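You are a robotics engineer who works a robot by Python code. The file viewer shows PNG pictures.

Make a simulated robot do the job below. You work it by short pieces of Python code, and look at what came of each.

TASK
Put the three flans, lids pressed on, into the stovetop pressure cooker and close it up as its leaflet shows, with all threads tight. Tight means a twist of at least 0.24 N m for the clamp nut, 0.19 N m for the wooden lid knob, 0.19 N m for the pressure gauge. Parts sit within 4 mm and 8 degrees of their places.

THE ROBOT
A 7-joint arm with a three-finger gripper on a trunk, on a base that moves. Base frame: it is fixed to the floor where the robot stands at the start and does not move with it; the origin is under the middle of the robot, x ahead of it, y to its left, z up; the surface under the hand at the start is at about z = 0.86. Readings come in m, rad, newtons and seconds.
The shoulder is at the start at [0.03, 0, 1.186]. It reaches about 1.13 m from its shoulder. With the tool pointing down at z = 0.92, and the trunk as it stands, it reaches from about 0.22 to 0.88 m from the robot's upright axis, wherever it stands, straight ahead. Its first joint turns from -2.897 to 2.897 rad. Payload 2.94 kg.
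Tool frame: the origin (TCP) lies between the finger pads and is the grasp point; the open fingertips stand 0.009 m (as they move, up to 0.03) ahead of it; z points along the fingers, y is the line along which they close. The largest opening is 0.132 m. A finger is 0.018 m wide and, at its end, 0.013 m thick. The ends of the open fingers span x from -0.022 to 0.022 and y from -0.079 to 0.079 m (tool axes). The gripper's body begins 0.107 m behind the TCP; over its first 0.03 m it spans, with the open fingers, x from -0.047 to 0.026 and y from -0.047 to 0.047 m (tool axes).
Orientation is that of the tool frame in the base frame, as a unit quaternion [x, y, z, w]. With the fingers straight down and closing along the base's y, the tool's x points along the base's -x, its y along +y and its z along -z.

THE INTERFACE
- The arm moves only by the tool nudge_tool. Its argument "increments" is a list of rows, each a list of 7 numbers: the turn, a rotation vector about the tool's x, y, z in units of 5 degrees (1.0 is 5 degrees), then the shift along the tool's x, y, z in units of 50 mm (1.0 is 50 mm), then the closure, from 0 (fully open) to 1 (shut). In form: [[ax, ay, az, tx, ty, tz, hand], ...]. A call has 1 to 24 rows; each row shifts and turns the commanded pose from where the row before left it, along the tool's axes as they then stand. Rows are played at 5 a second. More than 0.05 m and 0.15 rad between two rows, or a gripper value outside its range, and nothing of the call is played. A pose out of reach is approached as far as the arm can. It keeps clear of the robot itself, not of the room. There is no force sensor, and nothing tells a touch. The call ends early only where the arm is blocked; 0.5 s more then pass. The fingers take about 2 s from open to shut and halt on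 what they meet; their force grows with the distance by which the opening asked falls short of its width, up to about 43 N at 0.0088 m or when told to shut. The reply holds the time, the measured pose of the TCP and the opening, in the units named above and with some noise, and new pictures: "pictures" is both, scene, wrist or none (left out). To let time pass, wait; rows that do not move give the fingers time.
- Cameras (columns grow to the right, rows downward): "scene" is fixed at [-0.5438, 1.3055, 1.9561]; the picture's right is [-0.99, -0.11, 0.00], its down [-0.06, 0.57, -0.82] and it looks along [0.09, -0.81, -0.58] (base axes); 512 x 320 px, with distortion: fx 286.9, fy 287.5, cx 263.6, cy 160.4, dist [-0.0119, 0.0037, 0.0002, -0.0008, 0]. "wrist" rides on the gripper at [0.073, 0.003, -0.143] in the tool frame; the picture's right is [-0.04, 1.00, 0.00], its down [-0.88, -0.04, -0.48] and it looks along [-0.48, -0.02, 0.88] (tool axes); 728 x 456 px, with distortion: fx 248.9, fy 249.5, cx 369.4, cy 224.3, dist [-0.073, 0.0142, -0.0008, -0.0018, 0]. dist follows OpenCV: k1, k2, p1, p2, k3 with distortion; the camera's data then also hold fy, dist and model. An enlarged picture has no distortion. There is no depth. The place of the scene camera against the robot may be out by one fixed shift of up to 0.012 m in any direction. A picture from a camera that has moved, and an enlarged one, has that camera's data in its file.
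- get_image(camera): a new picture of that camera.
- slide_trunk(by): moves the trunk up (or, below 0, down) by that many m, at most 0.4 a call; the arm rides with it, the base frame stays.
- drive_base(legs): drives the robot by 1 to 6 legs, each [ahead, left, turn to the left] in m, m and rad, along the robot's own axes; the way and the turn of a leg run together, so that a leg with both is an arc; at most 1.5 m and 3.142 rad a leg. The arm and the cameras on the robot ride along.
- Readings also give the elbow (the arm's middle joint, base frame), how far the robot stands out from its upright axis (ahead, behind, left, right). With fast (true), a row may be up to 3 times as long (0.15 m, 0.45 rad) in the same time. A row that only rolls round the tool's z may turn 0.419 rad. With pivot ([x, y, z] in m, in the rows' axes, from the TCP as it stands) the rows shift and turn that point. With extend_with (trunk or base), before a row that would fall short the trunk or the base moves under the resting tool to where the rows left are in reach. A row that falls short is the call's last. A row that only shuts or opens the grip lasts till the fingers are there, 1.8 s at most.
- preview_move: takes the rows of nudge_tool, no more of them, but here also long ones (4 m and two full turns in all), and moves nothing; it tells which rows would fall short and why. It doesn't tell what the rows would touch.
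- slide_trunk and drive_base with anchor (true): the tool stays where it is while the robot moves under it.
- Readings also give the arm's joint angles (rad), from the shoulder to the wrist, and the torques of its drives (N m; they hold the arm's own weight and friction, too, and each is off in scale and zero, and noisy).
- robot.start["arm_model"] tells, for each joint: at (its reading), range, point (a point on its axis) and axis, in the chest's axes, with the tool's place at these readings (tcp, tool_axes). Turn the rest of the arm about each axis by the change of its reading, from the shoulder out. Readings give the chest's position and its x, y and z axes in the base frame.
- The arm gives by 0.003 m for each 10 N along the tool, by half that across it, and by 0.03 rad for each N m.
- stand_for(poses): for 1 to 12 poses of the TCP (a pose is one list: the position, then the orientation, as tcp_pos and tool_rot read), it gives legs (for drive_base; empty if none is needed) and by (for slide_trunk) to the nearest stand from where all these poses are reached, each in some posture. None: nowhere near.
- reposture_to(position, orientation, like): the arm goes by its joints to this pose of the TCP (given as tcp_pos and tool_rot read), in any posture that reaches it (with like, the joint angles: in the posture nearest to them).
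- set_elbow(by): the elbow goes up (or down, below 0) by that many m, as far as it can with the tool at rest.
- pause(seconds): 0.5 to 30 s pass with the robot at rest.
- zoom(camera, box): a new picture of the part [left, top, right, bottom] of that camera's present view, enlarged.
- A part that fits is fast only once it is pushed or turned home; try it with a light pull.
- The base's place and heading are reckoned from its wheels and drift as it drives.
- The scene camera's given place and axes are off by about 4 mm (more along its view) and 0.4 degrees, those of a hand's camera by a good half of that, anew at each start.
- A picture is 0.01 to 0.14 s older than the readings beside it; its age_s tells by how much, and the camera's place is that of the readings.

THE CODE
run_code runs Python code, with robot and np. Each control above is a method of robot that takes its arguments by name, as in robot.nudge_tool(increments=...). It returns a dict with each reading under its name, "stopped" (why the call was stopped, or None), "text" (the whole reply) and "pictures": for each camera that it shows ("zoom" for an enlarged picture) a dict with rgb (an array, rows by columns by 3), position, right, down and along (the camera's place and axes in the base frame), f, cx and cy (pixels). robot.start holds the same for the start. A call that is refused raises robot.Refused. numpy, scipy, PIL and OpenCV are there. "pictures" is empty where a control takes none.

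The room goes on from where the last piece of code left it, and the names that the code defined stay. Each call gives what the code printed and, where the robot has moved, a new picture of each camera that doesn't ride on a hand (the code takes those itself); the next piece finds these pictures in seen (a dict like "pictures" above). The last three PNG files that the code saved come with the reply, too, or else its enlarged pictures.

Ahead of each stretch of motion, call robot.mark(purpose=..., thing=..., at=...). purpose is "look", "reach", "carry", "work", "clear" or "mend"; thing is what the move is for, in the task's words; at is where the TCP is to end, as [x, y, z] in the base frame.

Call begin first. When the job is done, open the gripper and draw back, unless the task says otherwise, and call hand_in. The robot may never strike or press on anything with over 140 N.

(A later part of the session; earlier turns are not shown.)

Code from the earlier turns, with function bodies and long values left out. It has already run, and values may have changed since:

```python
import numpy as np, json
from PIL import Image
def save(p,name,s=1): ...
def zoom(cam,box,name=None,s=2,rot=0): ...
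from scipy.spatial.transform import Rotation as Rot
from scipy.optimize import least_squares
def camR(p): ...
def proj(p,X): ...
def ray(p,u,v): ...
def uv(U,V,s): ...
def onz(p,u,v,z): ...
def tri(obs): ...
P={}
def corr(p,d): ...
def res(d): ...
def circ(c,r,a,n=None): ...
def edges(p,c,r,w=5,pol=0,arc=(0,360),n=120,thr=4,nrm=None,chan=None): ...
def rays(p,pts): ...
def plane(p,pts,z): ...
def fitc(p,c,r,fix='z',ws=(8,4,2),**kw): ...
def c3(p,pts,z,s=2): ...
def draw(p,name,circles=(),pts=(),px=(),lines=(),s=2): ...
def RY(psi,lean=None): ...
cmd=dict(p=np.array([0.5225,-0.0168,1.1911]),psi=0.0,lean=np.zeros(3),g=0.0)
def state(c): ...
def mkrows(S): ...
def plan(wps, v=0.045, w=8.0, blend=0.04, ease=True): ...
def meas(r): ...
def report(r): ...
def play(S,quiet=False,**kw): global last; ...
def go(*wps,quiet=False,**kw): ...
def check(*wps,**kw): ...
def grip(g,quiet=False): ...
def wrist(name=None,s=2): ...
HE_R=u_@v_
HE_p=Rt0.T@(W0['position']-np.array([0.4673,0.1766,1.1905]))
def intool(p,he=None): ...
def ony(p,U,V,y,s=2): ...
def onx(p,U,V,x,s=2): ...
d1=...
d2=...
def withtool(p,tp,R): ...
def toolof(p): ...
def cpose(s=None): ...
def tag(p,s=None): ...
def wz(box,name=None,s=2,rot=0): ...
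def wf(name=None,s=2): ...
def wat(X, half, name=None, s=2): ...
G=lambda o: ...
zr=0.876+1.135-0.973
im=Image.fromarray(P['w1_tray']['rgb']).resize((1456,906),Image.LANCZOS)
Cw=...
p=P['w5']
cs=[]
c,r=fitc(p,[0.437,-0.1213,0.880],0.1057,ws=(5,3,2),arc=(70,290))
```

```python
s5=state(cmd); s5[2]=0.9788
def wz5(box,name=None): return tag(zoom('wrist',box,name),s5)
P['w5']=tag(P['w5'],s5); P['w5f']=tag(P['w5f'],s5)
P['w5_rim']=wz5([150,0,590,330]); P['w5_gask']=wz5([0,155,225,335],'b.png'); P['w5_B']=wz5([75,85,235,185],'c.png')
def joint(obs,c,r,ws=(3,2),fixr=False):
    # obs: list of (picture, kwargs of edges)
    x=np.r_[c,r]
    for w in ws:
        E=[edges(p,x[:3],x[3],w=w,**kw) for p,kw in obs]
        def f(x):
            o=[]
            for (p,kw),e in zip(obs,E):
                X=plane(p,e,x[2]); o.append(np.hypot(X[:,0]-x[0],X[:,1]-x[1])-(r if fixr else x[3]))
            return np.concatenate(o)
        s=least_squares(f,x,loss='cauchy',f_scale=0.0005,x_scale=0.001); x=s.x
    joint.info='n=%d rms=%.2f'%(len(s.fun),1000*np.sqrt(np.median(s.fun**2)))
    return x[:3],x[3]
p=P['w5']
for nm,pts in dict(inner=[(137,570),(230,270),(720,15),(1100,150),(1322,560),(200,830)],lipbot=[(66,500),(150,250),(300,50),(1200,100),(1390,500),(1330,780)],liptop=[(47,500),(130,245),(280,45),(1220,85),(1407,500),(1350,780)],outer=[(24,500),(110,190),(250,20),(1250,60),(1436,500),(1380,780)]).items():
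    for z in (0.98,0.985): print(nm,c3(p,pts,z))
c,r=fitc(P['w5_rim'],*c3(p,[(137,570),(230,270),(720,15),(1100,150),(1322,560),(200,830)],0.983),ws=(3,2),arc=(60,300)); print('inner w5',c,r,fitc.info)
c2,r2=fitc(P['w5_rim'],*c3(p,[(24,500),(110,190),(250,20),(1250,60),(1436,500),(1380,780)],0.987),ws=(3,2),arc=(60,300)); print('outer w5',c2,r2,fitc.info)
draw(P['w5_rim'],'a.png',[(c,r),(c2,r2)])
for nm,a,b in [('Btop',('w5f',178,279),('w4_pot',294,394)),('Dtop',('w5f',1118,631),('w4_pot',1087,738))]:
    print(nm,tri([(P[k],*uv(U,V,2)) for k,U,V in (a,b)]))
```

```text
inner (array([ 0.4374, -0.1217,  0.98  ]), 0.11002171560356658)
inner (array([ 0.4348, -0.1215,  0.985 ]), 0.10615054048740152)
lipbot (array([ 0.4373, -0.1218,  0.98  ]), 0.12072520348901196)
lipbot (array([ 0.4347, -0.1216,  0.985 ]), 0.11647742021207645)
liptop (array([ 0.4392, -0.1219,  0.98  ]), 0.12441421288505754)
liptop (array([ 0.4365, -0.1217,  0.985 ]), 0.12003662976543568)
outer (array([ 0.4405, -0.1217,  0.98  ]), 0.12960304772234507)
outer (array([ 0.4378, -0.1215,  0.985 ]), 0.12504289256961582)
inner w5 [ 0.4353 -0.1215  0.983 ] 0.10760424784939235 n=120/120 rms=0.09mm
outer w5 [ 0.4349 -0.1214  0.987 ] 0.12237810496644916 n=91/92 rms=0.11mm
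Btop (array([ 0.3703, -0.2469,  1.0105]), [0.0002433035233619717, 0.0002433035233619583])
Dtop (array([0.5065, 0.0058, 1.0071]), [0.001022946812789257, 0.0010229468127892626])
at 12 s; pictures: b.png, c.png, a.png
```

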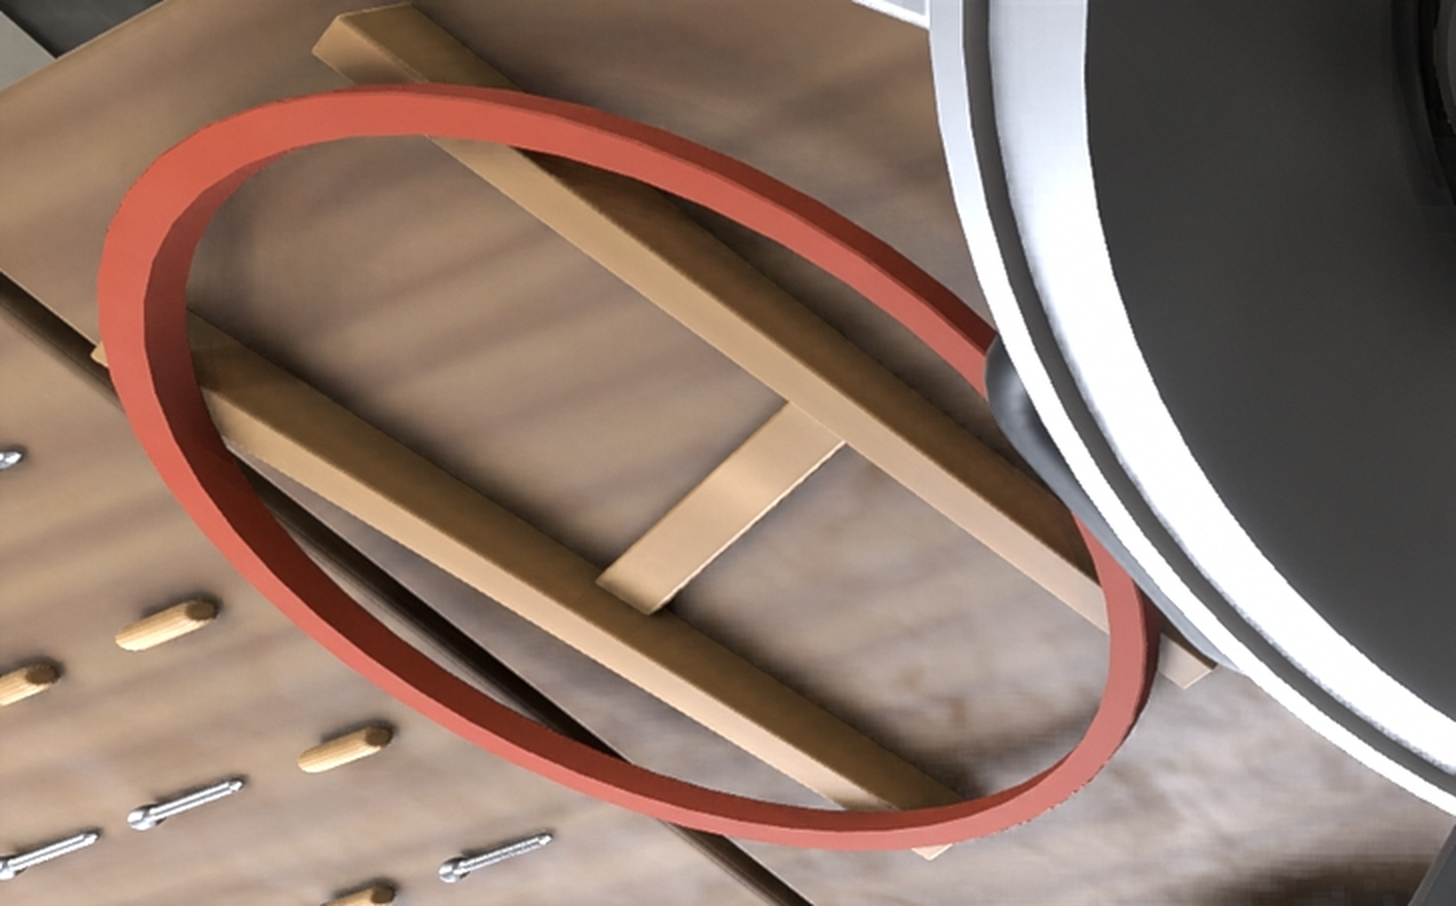

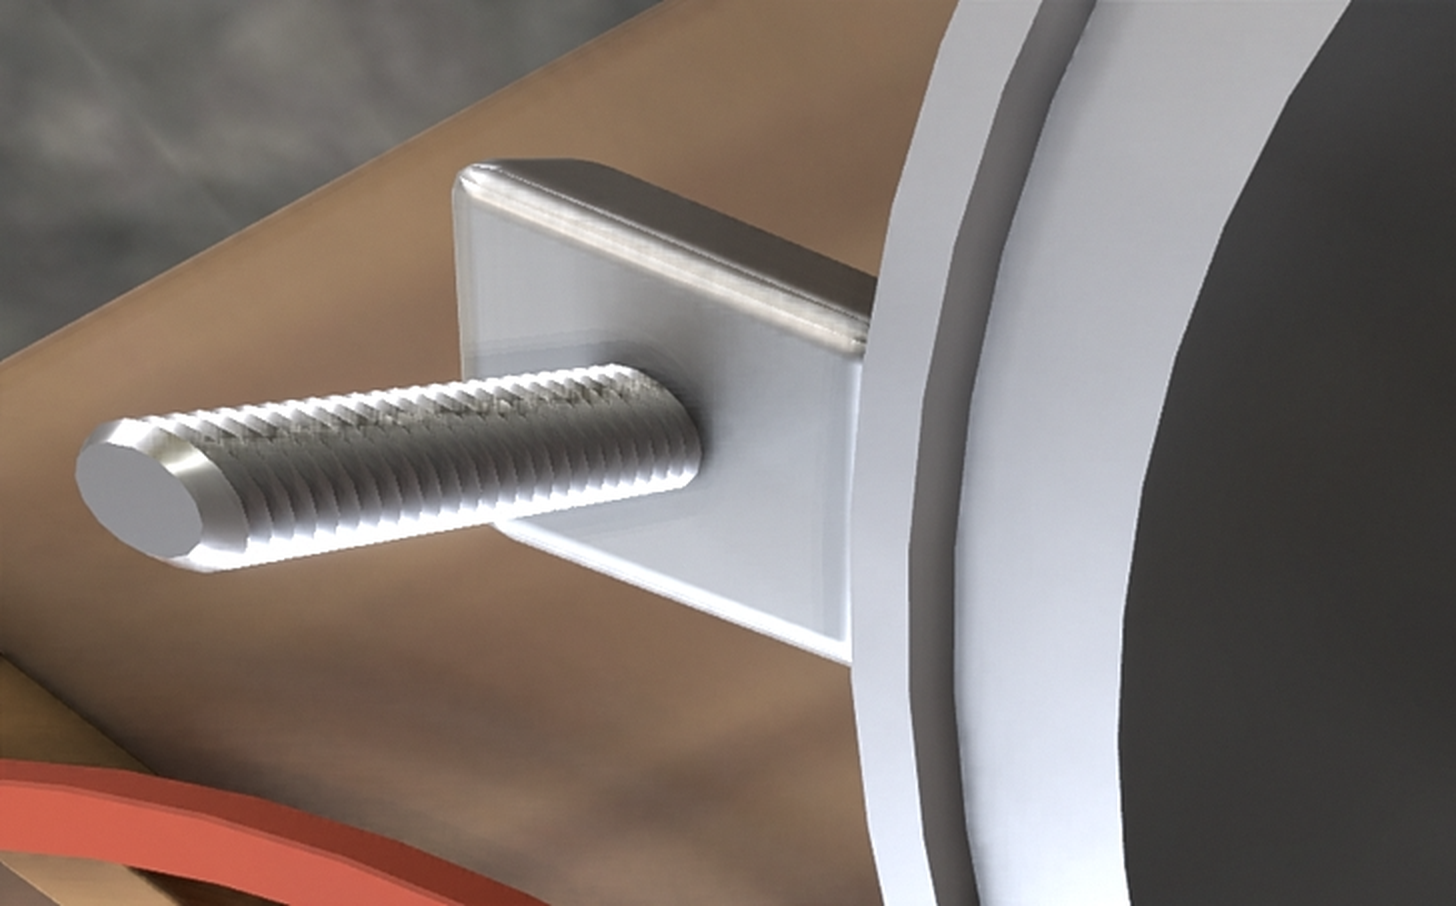

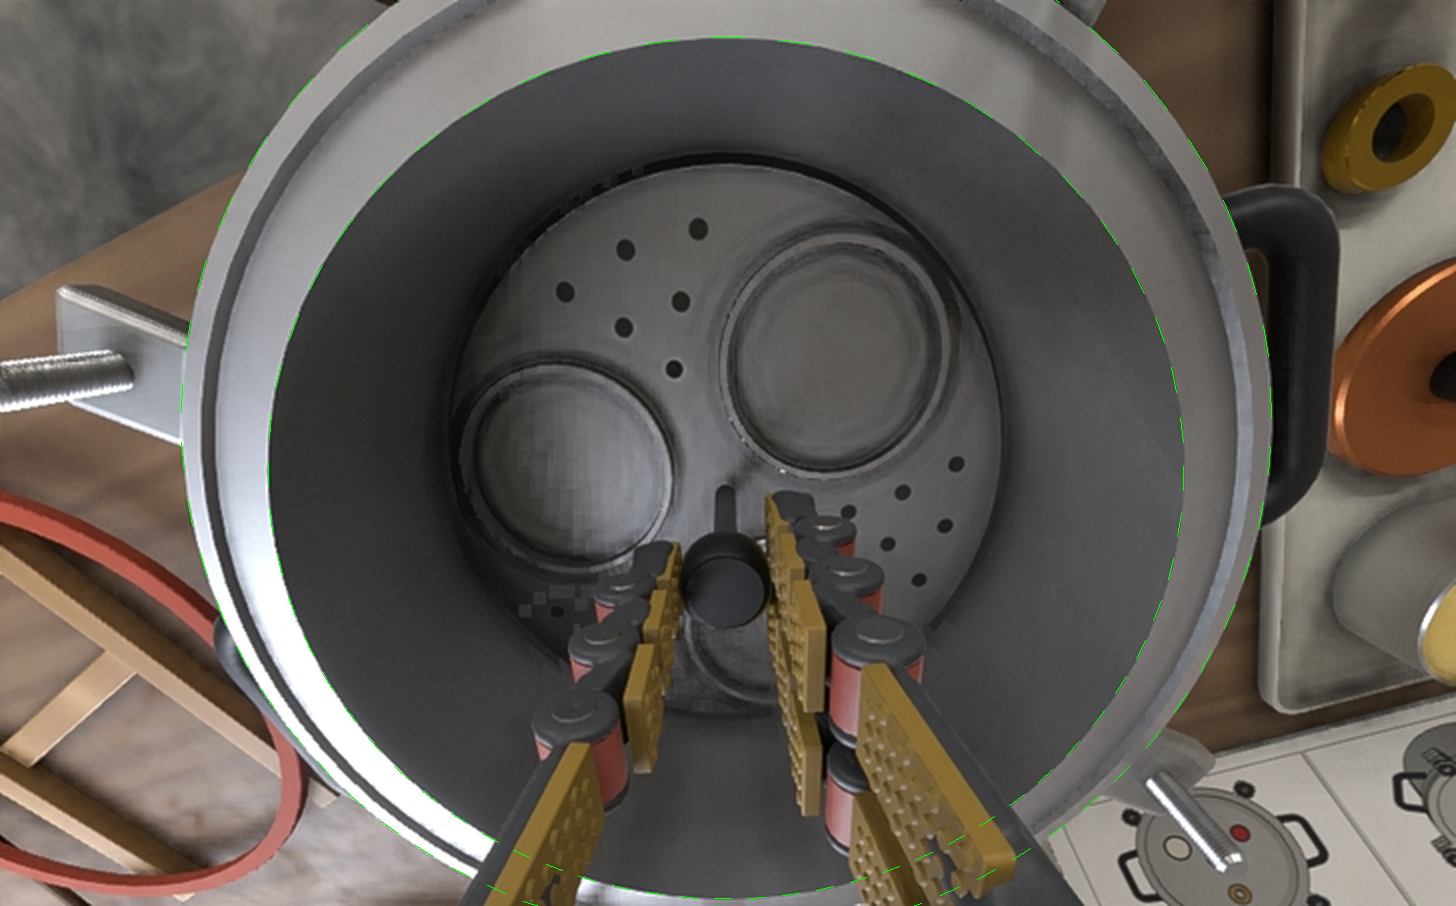

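```python
P['w5_tray']=wz5([570,10,728,260],'c.png')
OBS={}   # name -> dict(kind, x0, obs=[(pic, pts)])
def addc(name,p,c,r,ws=(8,3,1.5),**kw):
    c1,r1=fitc(p,c,r,ws=ws,**kw); OBS.setdefault(name,dict(kind='c',x0=np.r_[c1,r1],obs=[]))['obs'].append((p,fitc.e[::max(1,len(fitc.e)//30)]))
    print(name,c1,round(r1,4),fitc.info); return c1,r1
def addp(name,p,U,V,x0=None,s=2):
    o=OBS.setdefault(name,dict(kind='p',x0=x0,obs=[])); o['obs'].append((p,np.array([uv(U,V,s)])))
    if len(o['obs'])>1: o['x0']=tri([(q,*e[0]) for q,e in o['obs']])[0]
for k in ('w1_rack','w2_rack','w3_rack'): addc('rack0',P[k],[0.7225,-0.0955,0.872],0.1075)
for k,arc in (('w0_pot_t',(0,360)),('w1_pot',(0,360)),('w5_rim',(60,300))): addc('pin',P[k],[0.438,-0.1225,0.978],0.1113,arc=arc,ws=(6,3,1.5),pol=1)
addc('pout',P['w4_pot'],[0.4383,-0.1212,0.9815],0.1273,arc=(120,250),ws=(2.5,1.5))
addc('pout',P['w5_rim'],[0.4379,-0.1215,0.9815],0.1273,arc=(60,300),ws=(3,1.5))
addc('pout',P['w1_pot'],[0.4375,-0.1240,0.9815],0.1273,ws=(2.5,1.5))
for i,(a,b) in enumerate(zip(d1,d2)): addp('dot%d'%i,P['w1_rack'],*a); addp('dot%d'%i,P['w2_rack'],*b)
for i,a in {6:(1363,232),7:(1217,310),8:(1070,364),9:(1333,401)}.items(): addp('dot%d'%i,tag(P['w3'],P['w3']['s']),*a)
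for i,a in {6:(1321,343),7:(1273,368),8:(1221,386),9:(1330,398)}.items(): addp('dot%d'%i,P['w0_rack_t'],*a)
for k,(a,b) in Cw.items(): addp(k,P['w0_tray_t'],*a); addp(k,P['w4_tray'],*b)
for k,a in dict(l1=(396,386),l2=(719,586),l3=(1098,114),pin=(838,340),n1=(524,37),r1=(246,92)).items(): addp(k if k!='pin' else 'pinpt',P['w1_tray'],*a)
OBS.pop('pinpt'); OBS['pin']['obs']=[o for o in OBS['pin']['obs'] if len(o[1])>1]; OBS['pin']['x0']=np.array([0.438,-0.1225,0.978,0.1113]); OBS['pot_in']=OBS.pop('pin')
for k,U,V in (('w0_tray_t',868,477),('w4_tray',966,471),('w1_tray',838,340)): addp('pin',P[k],U,V)
for k,U,V in (('w0_pot_t',127,346),('w1_pot',166,133),('w4_pot',294,394),('w5_B',139,499)): addp('Btop',P[k],U,V)
for k,U,V in (('w0_pot_t',617,83),('w4_pot',954,82),('w4_tray',137,138)): addp('Atop',P[k],U,V)
for k,U,V in (('w0_pot_t',1003,703),('w1_pot',1194,654),('w4_pot',1087,738),('w5f',1118,631)): addp('Dtop',P[k],U,V)
for k,U,V in (('w0_pot_t',600,849),('w1_pot',620,866)): addp('Ctop',P[k],U,V)
for k,U,V in (('w1_rack',1290,109),('w2_rack',1298,80)): addp('leafc',P[k],U,V)
for n,a,b in (('ear1',(551,348),(847,123)),('ear2',(139,503),(311,369)),('gstud',(322,637),(540,541))): addp(n,P['w0_rack_t'],*a); addp(n,P['w2_lid'],*b)
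HEc=np.zeros(6); STD={}
def skey(p): return tuple(np.round(p['s'][:7],5))
def posed(p,he=None,d=None):
    he=HEc if he is None else he; d=STD.get(skey(p),np.zeros(6)) if d is None else d
    t,R=cpose(p['s']); R=Rot.from_rotvec(d[:3]).as_matrix()@R; t=t+d[3:]
    q=dict(p); q['position']=t+R@(HE_p+he[3:]); q['right'],q['down'],q['along']=(R@Rot.from_rotvec(he[:3]).as_matrix()@HE_R).T
    return q
def ba(names=None,verbose=True,he_t=1e-5):
    global HEc
    names=[n for n in (names or OBS) if OBS[n]['x0'] is not None]; keys=sorted({skey(p) for n in names for p,_ in OBS[n]['obs']})
    x0=np.concatenate([HEc]+[STD.get(k,np.zeros(6)) for k in keys]+[OBS[n]['x0'] for n in names])
    pre={n:[(skey(p),p,rays(intool(p),e)@HE_R) for p,e in OBS[n]['obs']] for n in names}; rep={skey(p):p for n in names for p,_ in OBS[n]['obs']}
    def f(x):
        he=x[:6]; out=[he[:3]/0.005,he[3:]/np.array([he_t,he_t,1e-5])]; i=6; cams={}
        for k in keys:
            d=x[i:i+6]; i+=6; q=posed(rep[k],he,d); cams[k]=(q['position'],camR(q))
            odo=abs(k[1]-0.1766)<1e-6
            out+=[d[:3]/0.0025,d[3:]/(np.array([0.004,0.004,0.0006]) if odo else np.array([0.0008,0.0008,0.0005]))]
        for n in names:
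            m=4 if OBS[n]['kind']=='c' else 3; v=x[i:i+m]; i+=m
            for k,p,dc in pre[n]:
                o,R=cams[k]; d=dc@R.T
                if m==4:
                    X=o+d*((v[2]-o[2])/d[:,2])[:,None]; out.append((np.hypot(X[:,0]-v[0],X[:,1]-v[1])-v[3])/0.0003)
                else:
                    c=(v-o)@R; out.append((c[:2]/c[2]-dc[0,:2])*p['f']/1.0)
        return np.concatenate(out)
    s=least_squares(f,x0,x_scale=0.001,loss='soft_l1'); x=s.x; HEc=x[:6]; i=6
    print('cost',s.cost,len(s.fun),'HE',np.degrees(HEc[:3]),HEc[3:]*1000)
    for k in keys:
        STD[k]=x[i:i+6]; i+=6
        if verbose: print(k[:4],np.degrees(STD[k][:3]).round(2),(STD[k][3:]*1000).round(1))
    for n in names:
        m=4 if OBS[n]['kind']=='c' else 3; OBS[n]['x0']=x[i:i+m]; i+=m
        if verbose: print(n,OBS[n]['x0'])
ba()
```

```text
rack0 [ 0.7246 -0.096   0.872 ] 0.1076 n=118/118 rms=0.10mm
rack0 [ 0.7226 -0.0955  0.872 ] 0.1075 n=103/105 rms=0.10mm
rack0 [ 0.7225 -0.0947  0.872 ] 0.1074 n=89/89 rms=0.08mm
pin [ 0.439  -0.1269  0.978 ] 0.1113 n=120/120 rms=0.15mm
pin [ 0.4372 -0.1243  0.978 ] 0.1114 n=98/98 rms=0.10mm
pin [ 0.4378 -0.1216  0.978 ] 0.1115 n=120/120 rms=0.09mm
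pout [ 0.4383 -0.1212  0.9815] 0.1274 n=112/112 rms=0.09mm
pout [ 0.4378 -0.1216  0.9815] 0.1274 n=90/90 rms=0.11mm
pout [ 0.4373 -0.1242  0.9815] 0.1275 n=89/89 rms=0.15mm
cost 27.074302245769488 530 HE [-0.0708 -0.0033  0.1648] [-0. -0.  0.]
(np.float64(0.437), np.float64(-0.122), np.float64(1.135), np.float64(-2.0)) [-0.05  0.05  0.09] [-0.6 -0.8 -0.2]
(np.float64(0.4372), np.float64(-0.1216), np.float64(0.9788), np.float64(-2.0)) [-0.14 -0.08  0.04] [-0.4 -0.1  0.4]
(np.float64(0.4673), np.float64(0.1766), np.float64(1.1905), np.float64(0.0)) [ 0.07 -0.01  0.04] [-1.2  2.5  0.2]
(np.float64(0.5225), np.float64(-0.0168), np.float64(1.1911), np.float64(0.0)) [ 0.13  0.07 -0.09] [ 0.4  0.4 -0.6]
(np.float64(0.7215), np.float64(-0.0953), np.float64(0.973), np.float64(0.0)) [-0.03 -0.02 -0.01] [ 0.3 -0.1  0.5]
(np.float64(0.722), np.float64(-0.094), np.float64(1.05), np.float64(0.0)) [ 0.03 -0.01 -0.13] [ 0.3  0.4 -0.2]
rack0 [ 0.7225 -0.0947  0.8737  0.1069]
pout [ 0.4371 -0.1219  0.9826  0.1267]
dot0 [ 0.6326 -0.0998  0.8741]
dot1 [ 0.6375 -0.1244  0.8743]
dot2 [ 0.649  -0.1467  0.8737]
dot3 [ 0.6538 -0.1072  0.8739]
dot4 [ 0.6608 -0.1279  0.8735]
dot5 [ 0.6751 -0.1111  0.8743]
dot6 [ 0.714  -0.0053  0.8745]
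dot7 [ 0.7244 -0.0249  0.8745]
dot8 [ 0.7316 -0.0458  0.8748]
dot9 [ 0.7391 -0.0065  0.8746]
dot10 [ 0.76   -0.1274  0.8741]
dot11 [ 0.7674 -0.1484  0.874 ]
dot12 [ 0.7819 -0.1318  0.8737]
dot13 [ 0.8041 -0.1328  0.8738]
l1 [0.4129 0.1478 0.8882]
l2 [0.4729 0.2636 0.8874]
l3 [0.3572 0.3354 0.8901]
reg [0.3054 0.2076 0.9045]
n1 [0.3328 0.1713 0.8869]
gauge [0.2869 0.2698 0.8993]
wood [0.2881 0.0931 0.9017]
r1 [0.3377 0.0979 0.8758]
pot_in [ 0.4369 -0.1219  0.9795  0.1106]
pin [0.4068 0.2804 0.8883]
Btop [ 0.3699 -0.2467  1.0114]
Atop [ 0.3115 -0.0551  1.0105]
Dtop [0.5037 0.0026 1.0098]
Ctop [ 0.562  -0.1888  1.011 ]
leafc [0.6283 0.0435 0.8737]
ear1 [ 0.6991 -0.28    0.8822]
ear2 [ 0.7635 -0.468   0.8827]
gstud [ 0.8152 -0.4048  0.9034]
at 12 s; pictures: c.png
```

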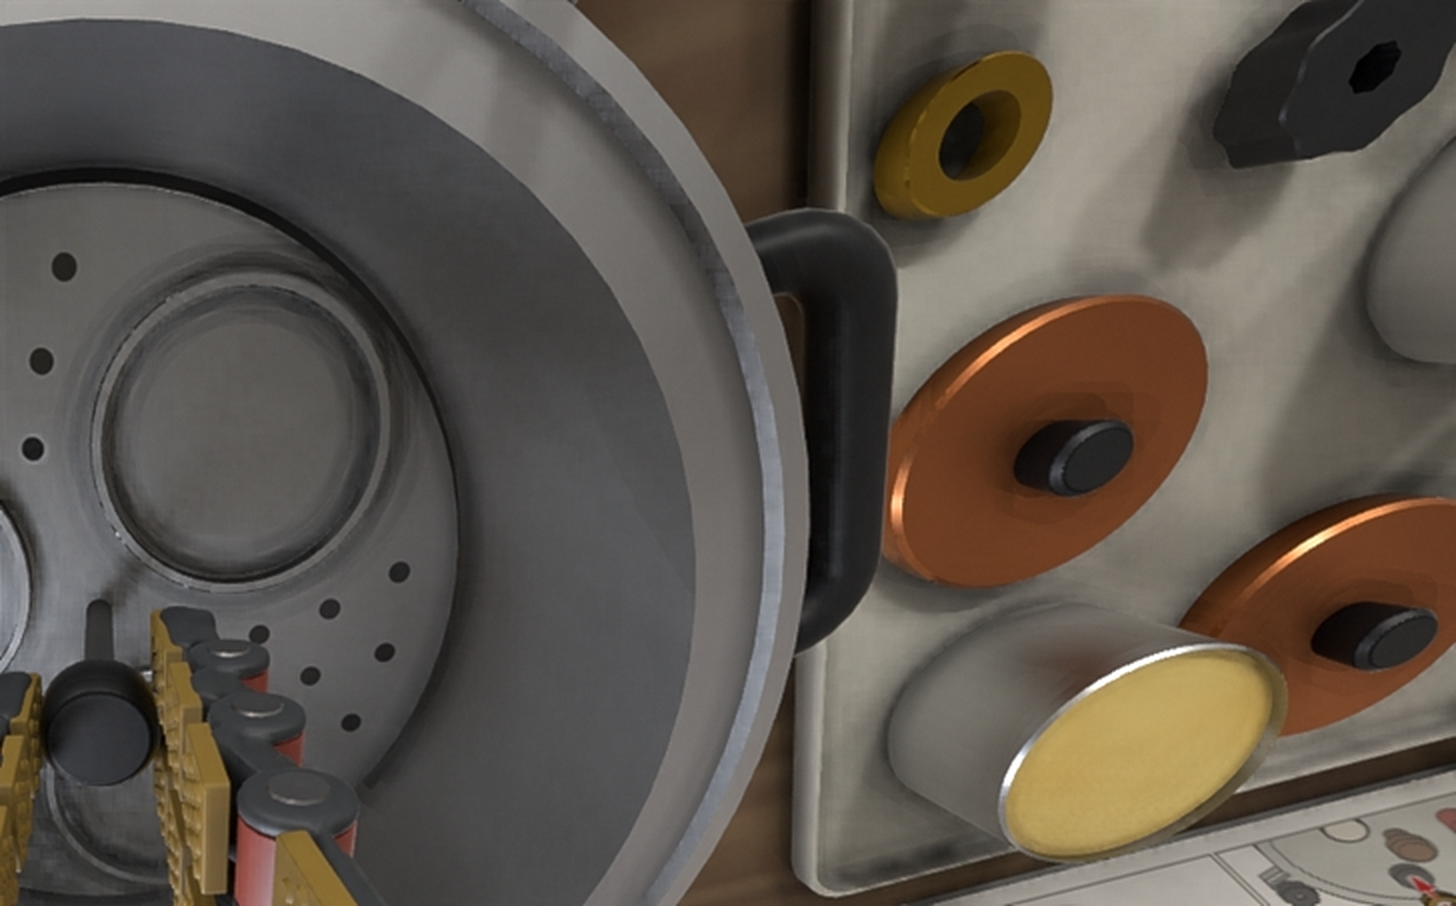

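```python
def PP(k): return posed(P[k])
def addc2(name,p,c,r,ws=(6,3,1.5),**kw):
    c1,r1=fitc(posed(p),c,r,ws=ws,**kw); OBS.setdefault(name,dict(kind='c',x0=np.r_[c1,r1],obs=[]))['obs'].append((p,fitc.e[::max(1,len(fitc.e)//30)]))
    print(name,c1,round(r1,4),fitc.info); return c1,r1
YB=[-0.0,0.5,-0.5]  # yellow minus blue
init={'f1':[(552,760),(600,680),(690,655),(745,720),(700,795),(610,830)],'f2':[(882,390),(950,260),(1080,194),(1137,260),(1060,400),(945,452)],'f3':[(1088,625),(1150,520),(1280,468),(1324,520),(1250,630),(1145,676)]}
cs=[]
for n,pts in init.items():
    c,r=c3(PP('w4_tray'),pts,0.910); print(n,c,r)
    for k in ('w4_tray','w1_tray','w0_tray_t'):
        c1,r1=addc2(n+'cust',P[k],c-[0,0,0.002],r-0.0015,ws=(6,3,1.5),chan=[0.3,0.3,-0.6],pol=-1,thr=2)
    cs.append((c,r))
ba(verbose=False)
for n in init: print(n,OBS[n+'cust']['x0'])
p=PP('w4_tray')
for pts in ([(495,735),(520,680),(515,780),(545,660)],[(784,370),(830,275),(810,440),(890,232)],[(976,590),(1010,520),(1000,640),(1060,485)]):
    print('bottom',c3(p,pts,0.869))
draw(p,'a.png',cs+[([c[0],c[1],0.868],r) for c,r in cs])
p=PP('w5'); rings=[]
for a in (17,137,257):
    c=np.array([0.437+0.0605*np.cos(np.radians(a)),-0.1219+0.0605*np.sin(np.radians(a)),0.8855]); rings.append((c,0.0405)); rings.append((c,0.0372)); rings.append((c-[0,0,0.006],0.0372))
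draw(p,'b.png',rings)
```

```text
f1 [0.4953 0.1781 0.91  ] 0.035861663767014385
f1cust [0.4968 0.179  0.908 ] 0.0338 n=91/104 rms=0.24mm
f1cust [0.4962 0.1787 0.908 ] 0.0342 n=100/109 rms=0.20mm
f1cust [0.496  0.1786 0.908 ] 0.0345 n=120/120 rms=0.10mm
f2 [0.363  0.2525 0.91  ] 0.035246905571170675
f2cust [0.3628 0.2529 0.908 ] 0.0335 n=79/87 rms=0.22mm
f2cust [0.3625 0.2528 0.908 ] 0.0339 n=74/82 rms=0.21mm
f2cust [0.362  0.2525 0.908 ] 0.0345 n=115/117 rms=0.14mm
f3 [0.4464 0.3592 0.91  ] 0.03555271238889179
f3cust [0.4474 0.3605 0.908 ] 0.033 n=78/88 rms=0.19mm
f3cust [0.447 0.36  0.908] 0.0336 n=82/88 rms=0.19mm
f3cust [0.4466 0.3595 0.908 ] 0.0344 n=105/113 rms=0.21mm
cost 155.71990259466264 856 HE [-0.239   0.0277  0.4948] [-0. -0. -0.]
f1 [0.4974 0.1789 0.9123 0.0341]
f2 [0.365  0.2525 0.9144 0.0338]
f3 [0.449  0.3556 0.9186 0.0333]
bottom (array([0.4978, 0.1786, 0.869 ]), 0.03161704458876038)
bottom (array([0.3642, 0.2576, 0.869 ]), 0.03505447574435431)
bottom (array([0.4485, 0.3627, 0.869 ]), 0.03270747023321225)
at 12 s; pictures: a.png, b.png
```

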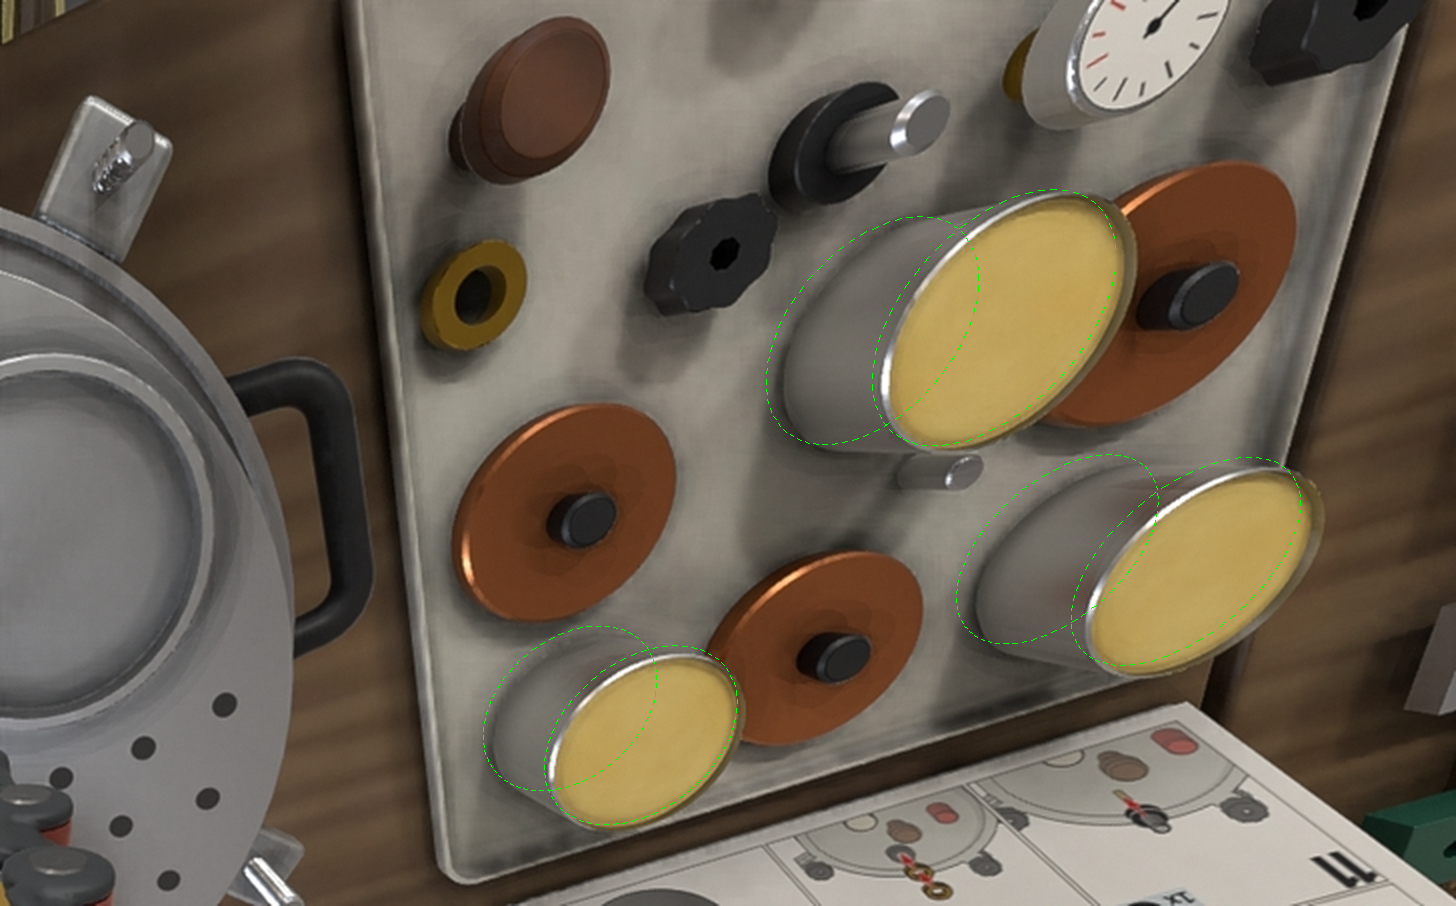

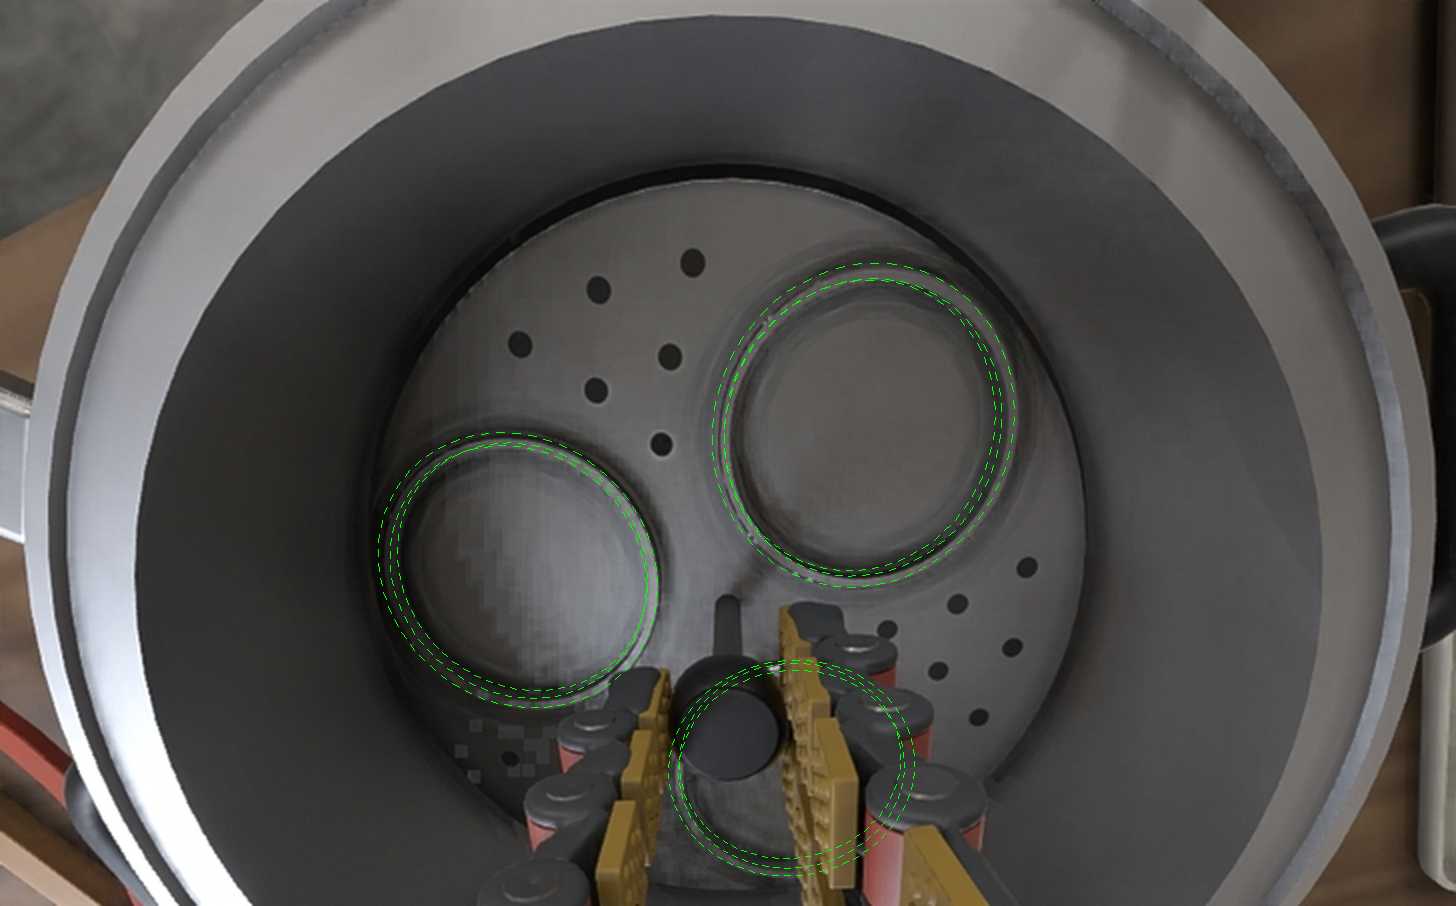

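```python
for n in init: OBS.pop(n+'cust')
HEc=np.zeros(6); STD={}; ba(verbose=False)
print(OBS['pot_in']['x0'])
robot.mark(purpose='clear',thing='rack',at=[0.437,-0.122,1.06])
grip(G(0.045),quiet=True)
robot.mark(purpose='reach',thing='flan',at=[0.4958,0.1783,0.912])
go(dict(z=1.07,g=G(0.06),b=0.035),dict(p=[0.485,0.125,1.065],psi=14,g=G(0.09),b=0.05),dict(p=[0.4958,0.1783,0.975],psi=17))
P['w6']=wf('w.png')
```

```text
cost 27.074302245769594 530 HE [-0.0708 -0.0033  0.1648] [-0. -0.  0.]
[ 0.4369 -0.1219  0.9795  0.1106]
t=16.2 tcp [0.4949 0.1762 0.9756] err mm [-0.9 -2.1  0.6] rot err deg [-0.15  0.21 -0.09] psi 17.0 g 0.318 open 0.0893 
   q [-0.733, 0.257, 0.522, 1.649, 0.002, 0.712, 0.436] tau [-0.06, -31.75, -27.87, -10.86, -0.08, -0.09, -0.03]
at 16 s; pictures: scene, w.png
```

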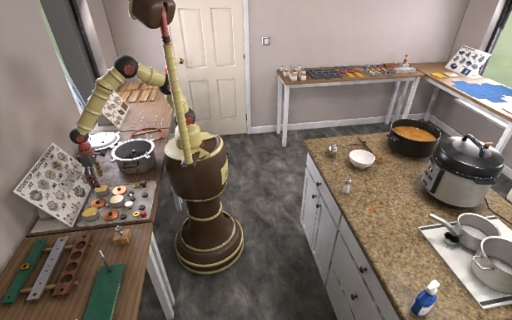

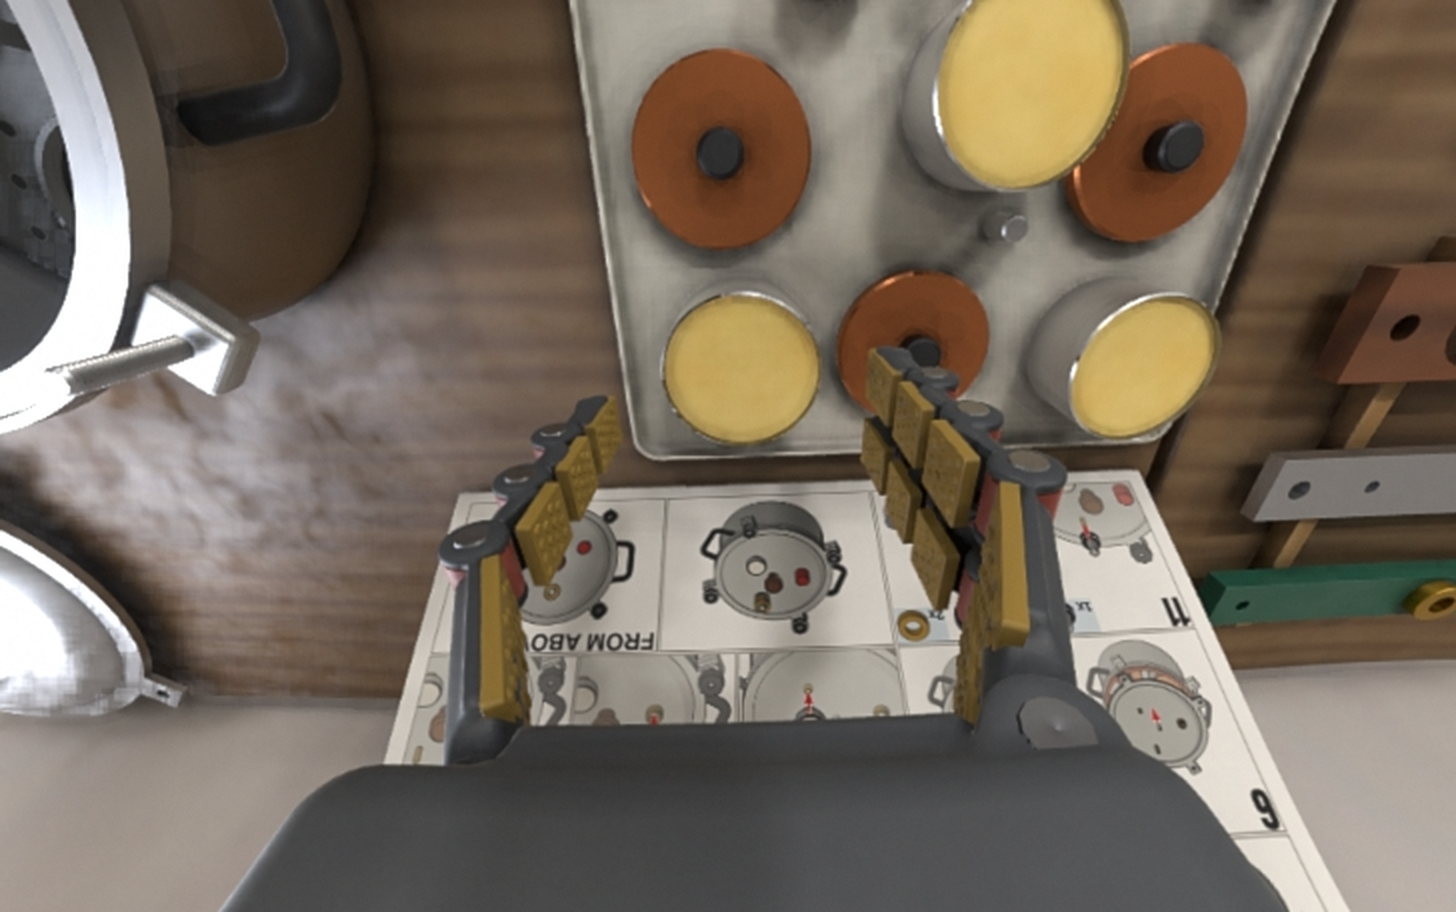

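```python
P['w6_f1']=wz([320,130,425,235])
P['w6_tray']=wz([305,0,635,235])
p=PP('w6_f1')
c,r=fitc(p,[0.4958,0.1783,0.910],0.0357,ws=(10,5,3),arc=(-100,100),pol=0); print(c,r,fitc.info)
c2,r2=fitc(p,[0.4958,0.1783,0.907],0.034,ws=(10,5,3),chan=[0.3,0.3,-0.6],pol=-1,thr=2); print(c2,r2,fitc.info)
draw(p,'a.png',[(c,r),(c2,r2)])
draw(PP('w6_tray'),'b.png',pts=[OBS[k]['x0'] for k in ('l1','l2','l3','pin')])
```

```text
[0.498  0.1784 0.91  ] 0.03397463662042922 n=73/76 rms=0.17mm
[0.4976 0.179  0.907 ] 0.03421586088787929 n=100/100 rms=0.15mm
at 16 s; pictures: a.png, b.png
```

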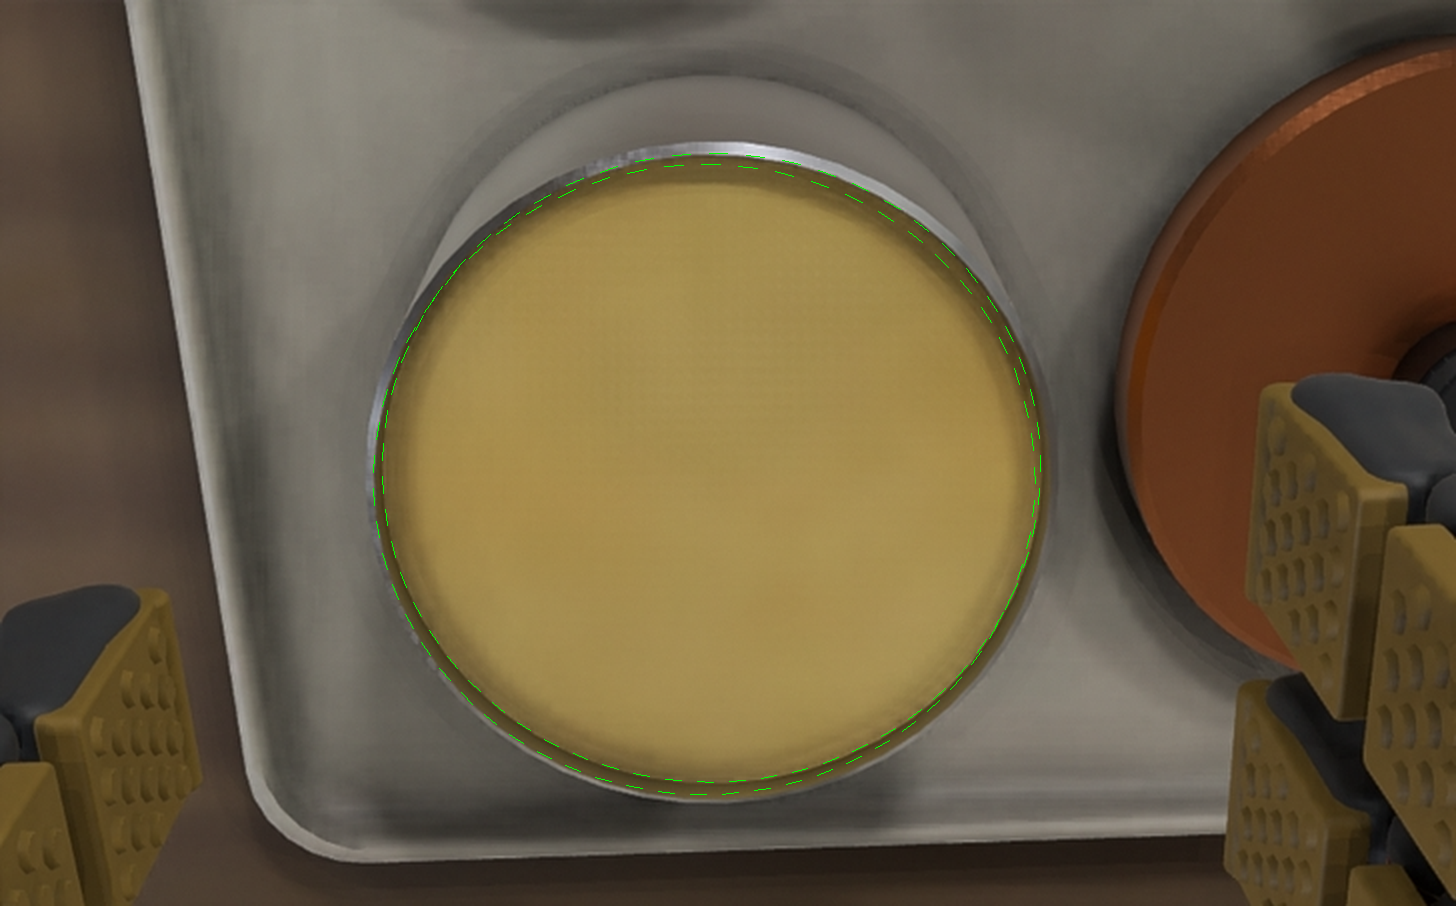

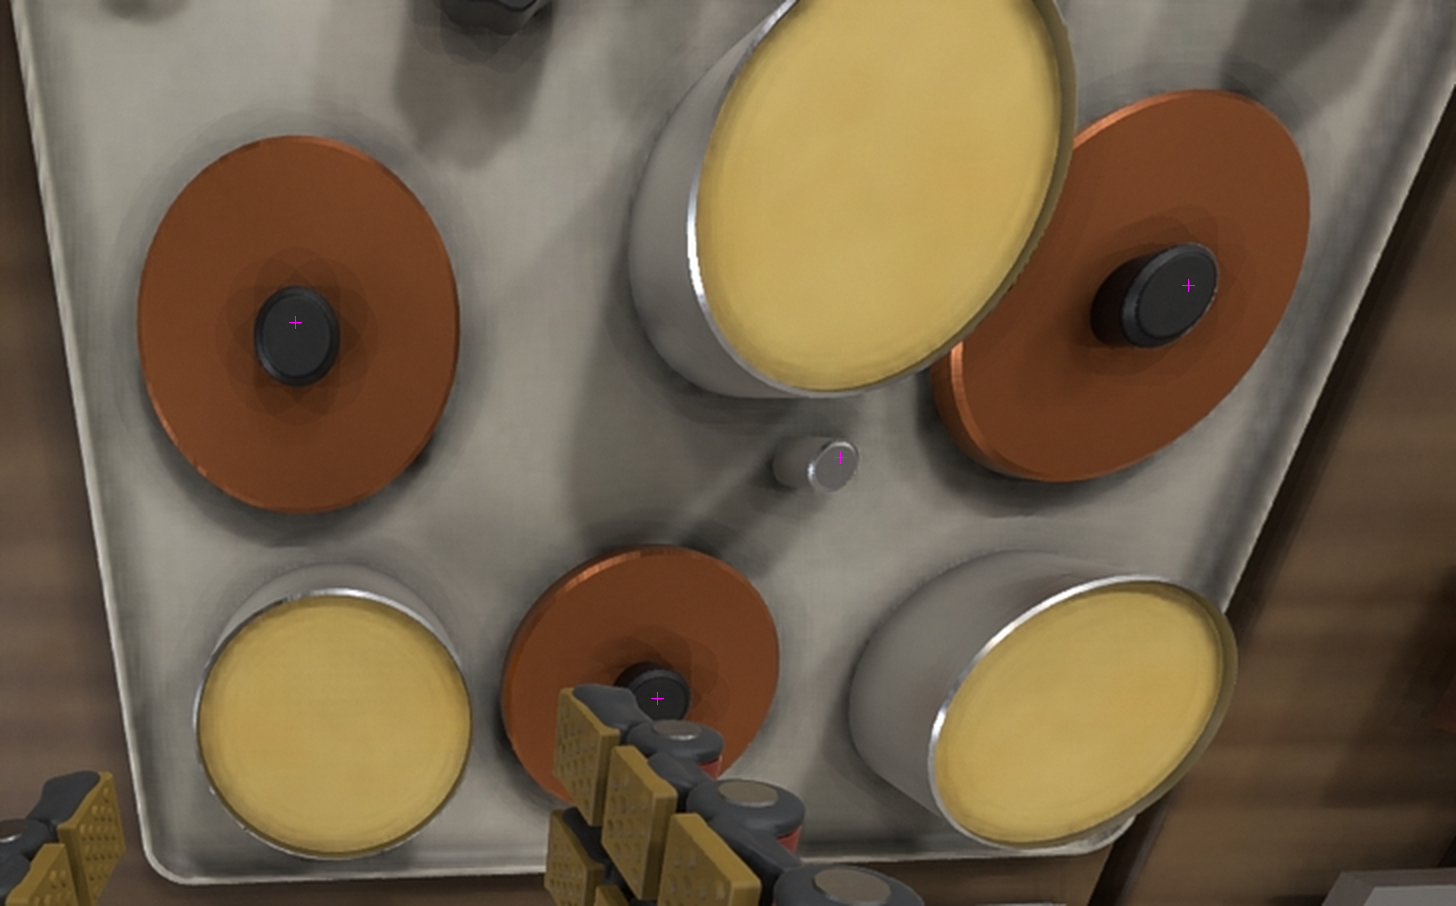

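```python
for k,a in dict(l1=(296,335),l3=(1175,294),pin=(833,465)).items(): addp(k,P['w6_tray'],*a)
ba(verbose=False); print(STD[skey(P['w6'])]*1000,[OBS[k]['x0'] for k in ('l1','l3','pin')])
def here(p): return posed(p,d=np.zeros(6))   # frame in which the present command is exact
pts=[(367,470),(720,141),(1050,470),(705,803),(470,230),(955,243)]
for z in (0.907,0.910): print(c3(PP('w6_f1'),pts,z),c3(here(P['w6_f1']),pts,z))
print(c3(PP('w4_tray'),init['f1'],0.907),c3(PP('w4_tray'),init['f1'],0.910))
c,r=c3(here(P['w6_f1']),pts,0.909)
go(dict(p=[c[0],c[1],0.913],g=G(0.084)),v=0.03)
grip(G(0.063))
P['w7']=wz([270,100,480,290],'a.png')
```

```text
cost 29.934201488397285 542 HE [-0.0817  0.0006  0.2619] [-0.  0.  0.]
[ 1.1956  1.728  -0.516  -1.0681  0.1921  0.327 ] [array([0.4137, 0.1486, 0.8865]), array([0.3581, 0.3357, 0.8892]), array([0.4077, 0.2807, 0.8876])]
(array([0.4973, 0.179 , 0.907 ]), 0.03592851371576704) (array([0.4984, 0.1787, 0.907 ]), 0.03588312673500001)
(array([0.4962, 0.1787, 0.91  ]), 0.03541952335463905) (array([0.4973, 0.1784, 0.91  ]), 0.0353737533111315)
(array([0.4969, 0.1801, 0.907 ]), 0.03610939149461258) (array([0.4958, 0.1777, 0.91  ]), 0.03581740820355597)
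t=17.5 tcp [0.4964 0.1766 0.9141] err mm [-1.3 -1.9  1.1] rot err deg [-0.16  0.32 -0.2 ] psi 17.0 g 0.364 open 0.0843 
   q [-0.731, 0.34, 0.571, 1.623, 0.002, 0.609, 0.436] tau [0.01, -32.57, -27.22, -9.81, -0.07, -0.1, -0.03]
t=18.6 tcp [0.4963 0.1765 0.9136] err mm [-1.4 -2.   0.6] rot err deg [-0.1  -0.13 -0.2 ] psi 17.0 g 0.523 open 0.0712 
   q [-0.735, 0.337, 0.574, 1.627, -0.007, 0.6, 0.445] tau [0.51, -31.8, -27.11, -9.76, 0.01, -0.01, -0.07]
at 19 s; pictures: scene, a.png
```

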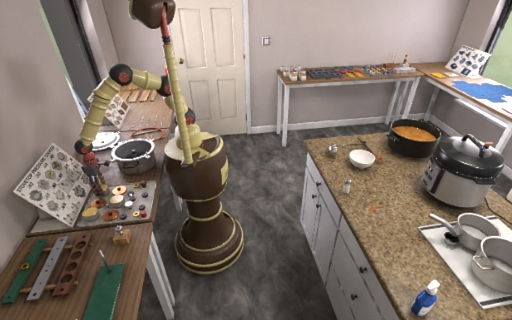

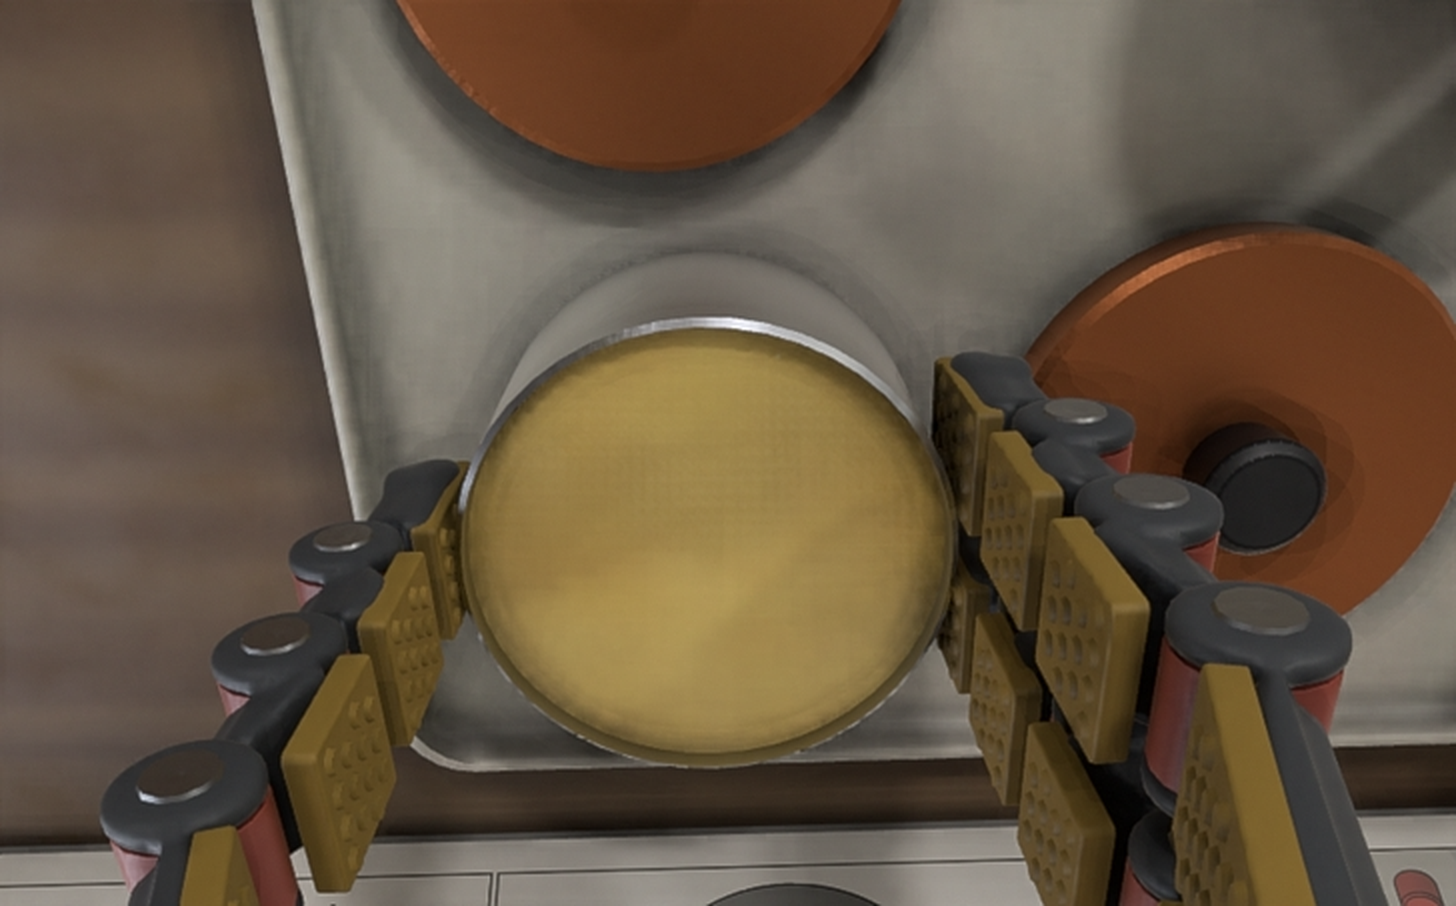

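```python
def intoolpt(X):
    t,R=cpose(); return R.T@(np.asarray(X)-t)
p=here(P['w7'])
pts=[(459,540),(710,317),(957,540),(705,768),(540,385),(870,380)]
for z in (0.907,0.909,0.911):
    c,r=c3(p,pts,z); print(c,r,intoolpt(c))
c,r=c3(p,pts,0.908)
for z in (0.864,0.868,0.872): print('bottom',c3(p,[(510,385),(600,283),(705,252),(810,281),(905,385)],z))
POT=np.array([0.437,-0.1219])
def pol(r,a,z): return np.array([POT[0]+r*np.cos(np.radians(a)),POT[1]+r*np.sin(np.radians(a)),z])
robot.mark(purpose='carry',thing='flan',at=list(pol(0.0605,17,0.925)))
go(dict(z=1.09,b=0.05),dict(p=pol(0.0605,17,1.085),b=0.035),dict(z=0.965,v=0.035))
P['w8']=wz([200,60,540,330],'a.png')
```

```text
[0.4998 0.1795 0.907 ] 0.03579083918835917 [-0.0024  0.0003  0.006 ]
[0.4989 0.1792 0.909 ] 0.035311508913461125 [-0.0013  0.0003  0.004 ]
[0.4979 0.1789 0.911 ] 0.03483217863857408 [-0.0003  0.0003  0.002 ]
bottom (array([0.5014, 0.18  , 0.864 ]), 0.03709384213282431)
bottom (array([0.4999, 0.1795, 0.868 ]), 0.0363224072233937)
bottom (array([0.4983, 0.1791, 0.872 ]), 0.03555097231396032)
t=21.9 tcp [ 0.4921 -0.1072  0.9645] err mm [-2.8 -3.  -0.5] rot err deg [-0.13  0.1  -0.2 ] psi 17.0 g 0.523 open 0.0712 
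   q [-0.204, -0.005, 0.641, 1.97, -0.002, 0.536, -0.089] tau [0.51, -23.11, -25.15, -9.53, -0.03, -0.05, -0.06]
at 22 s; pictures: scene, a.png
```

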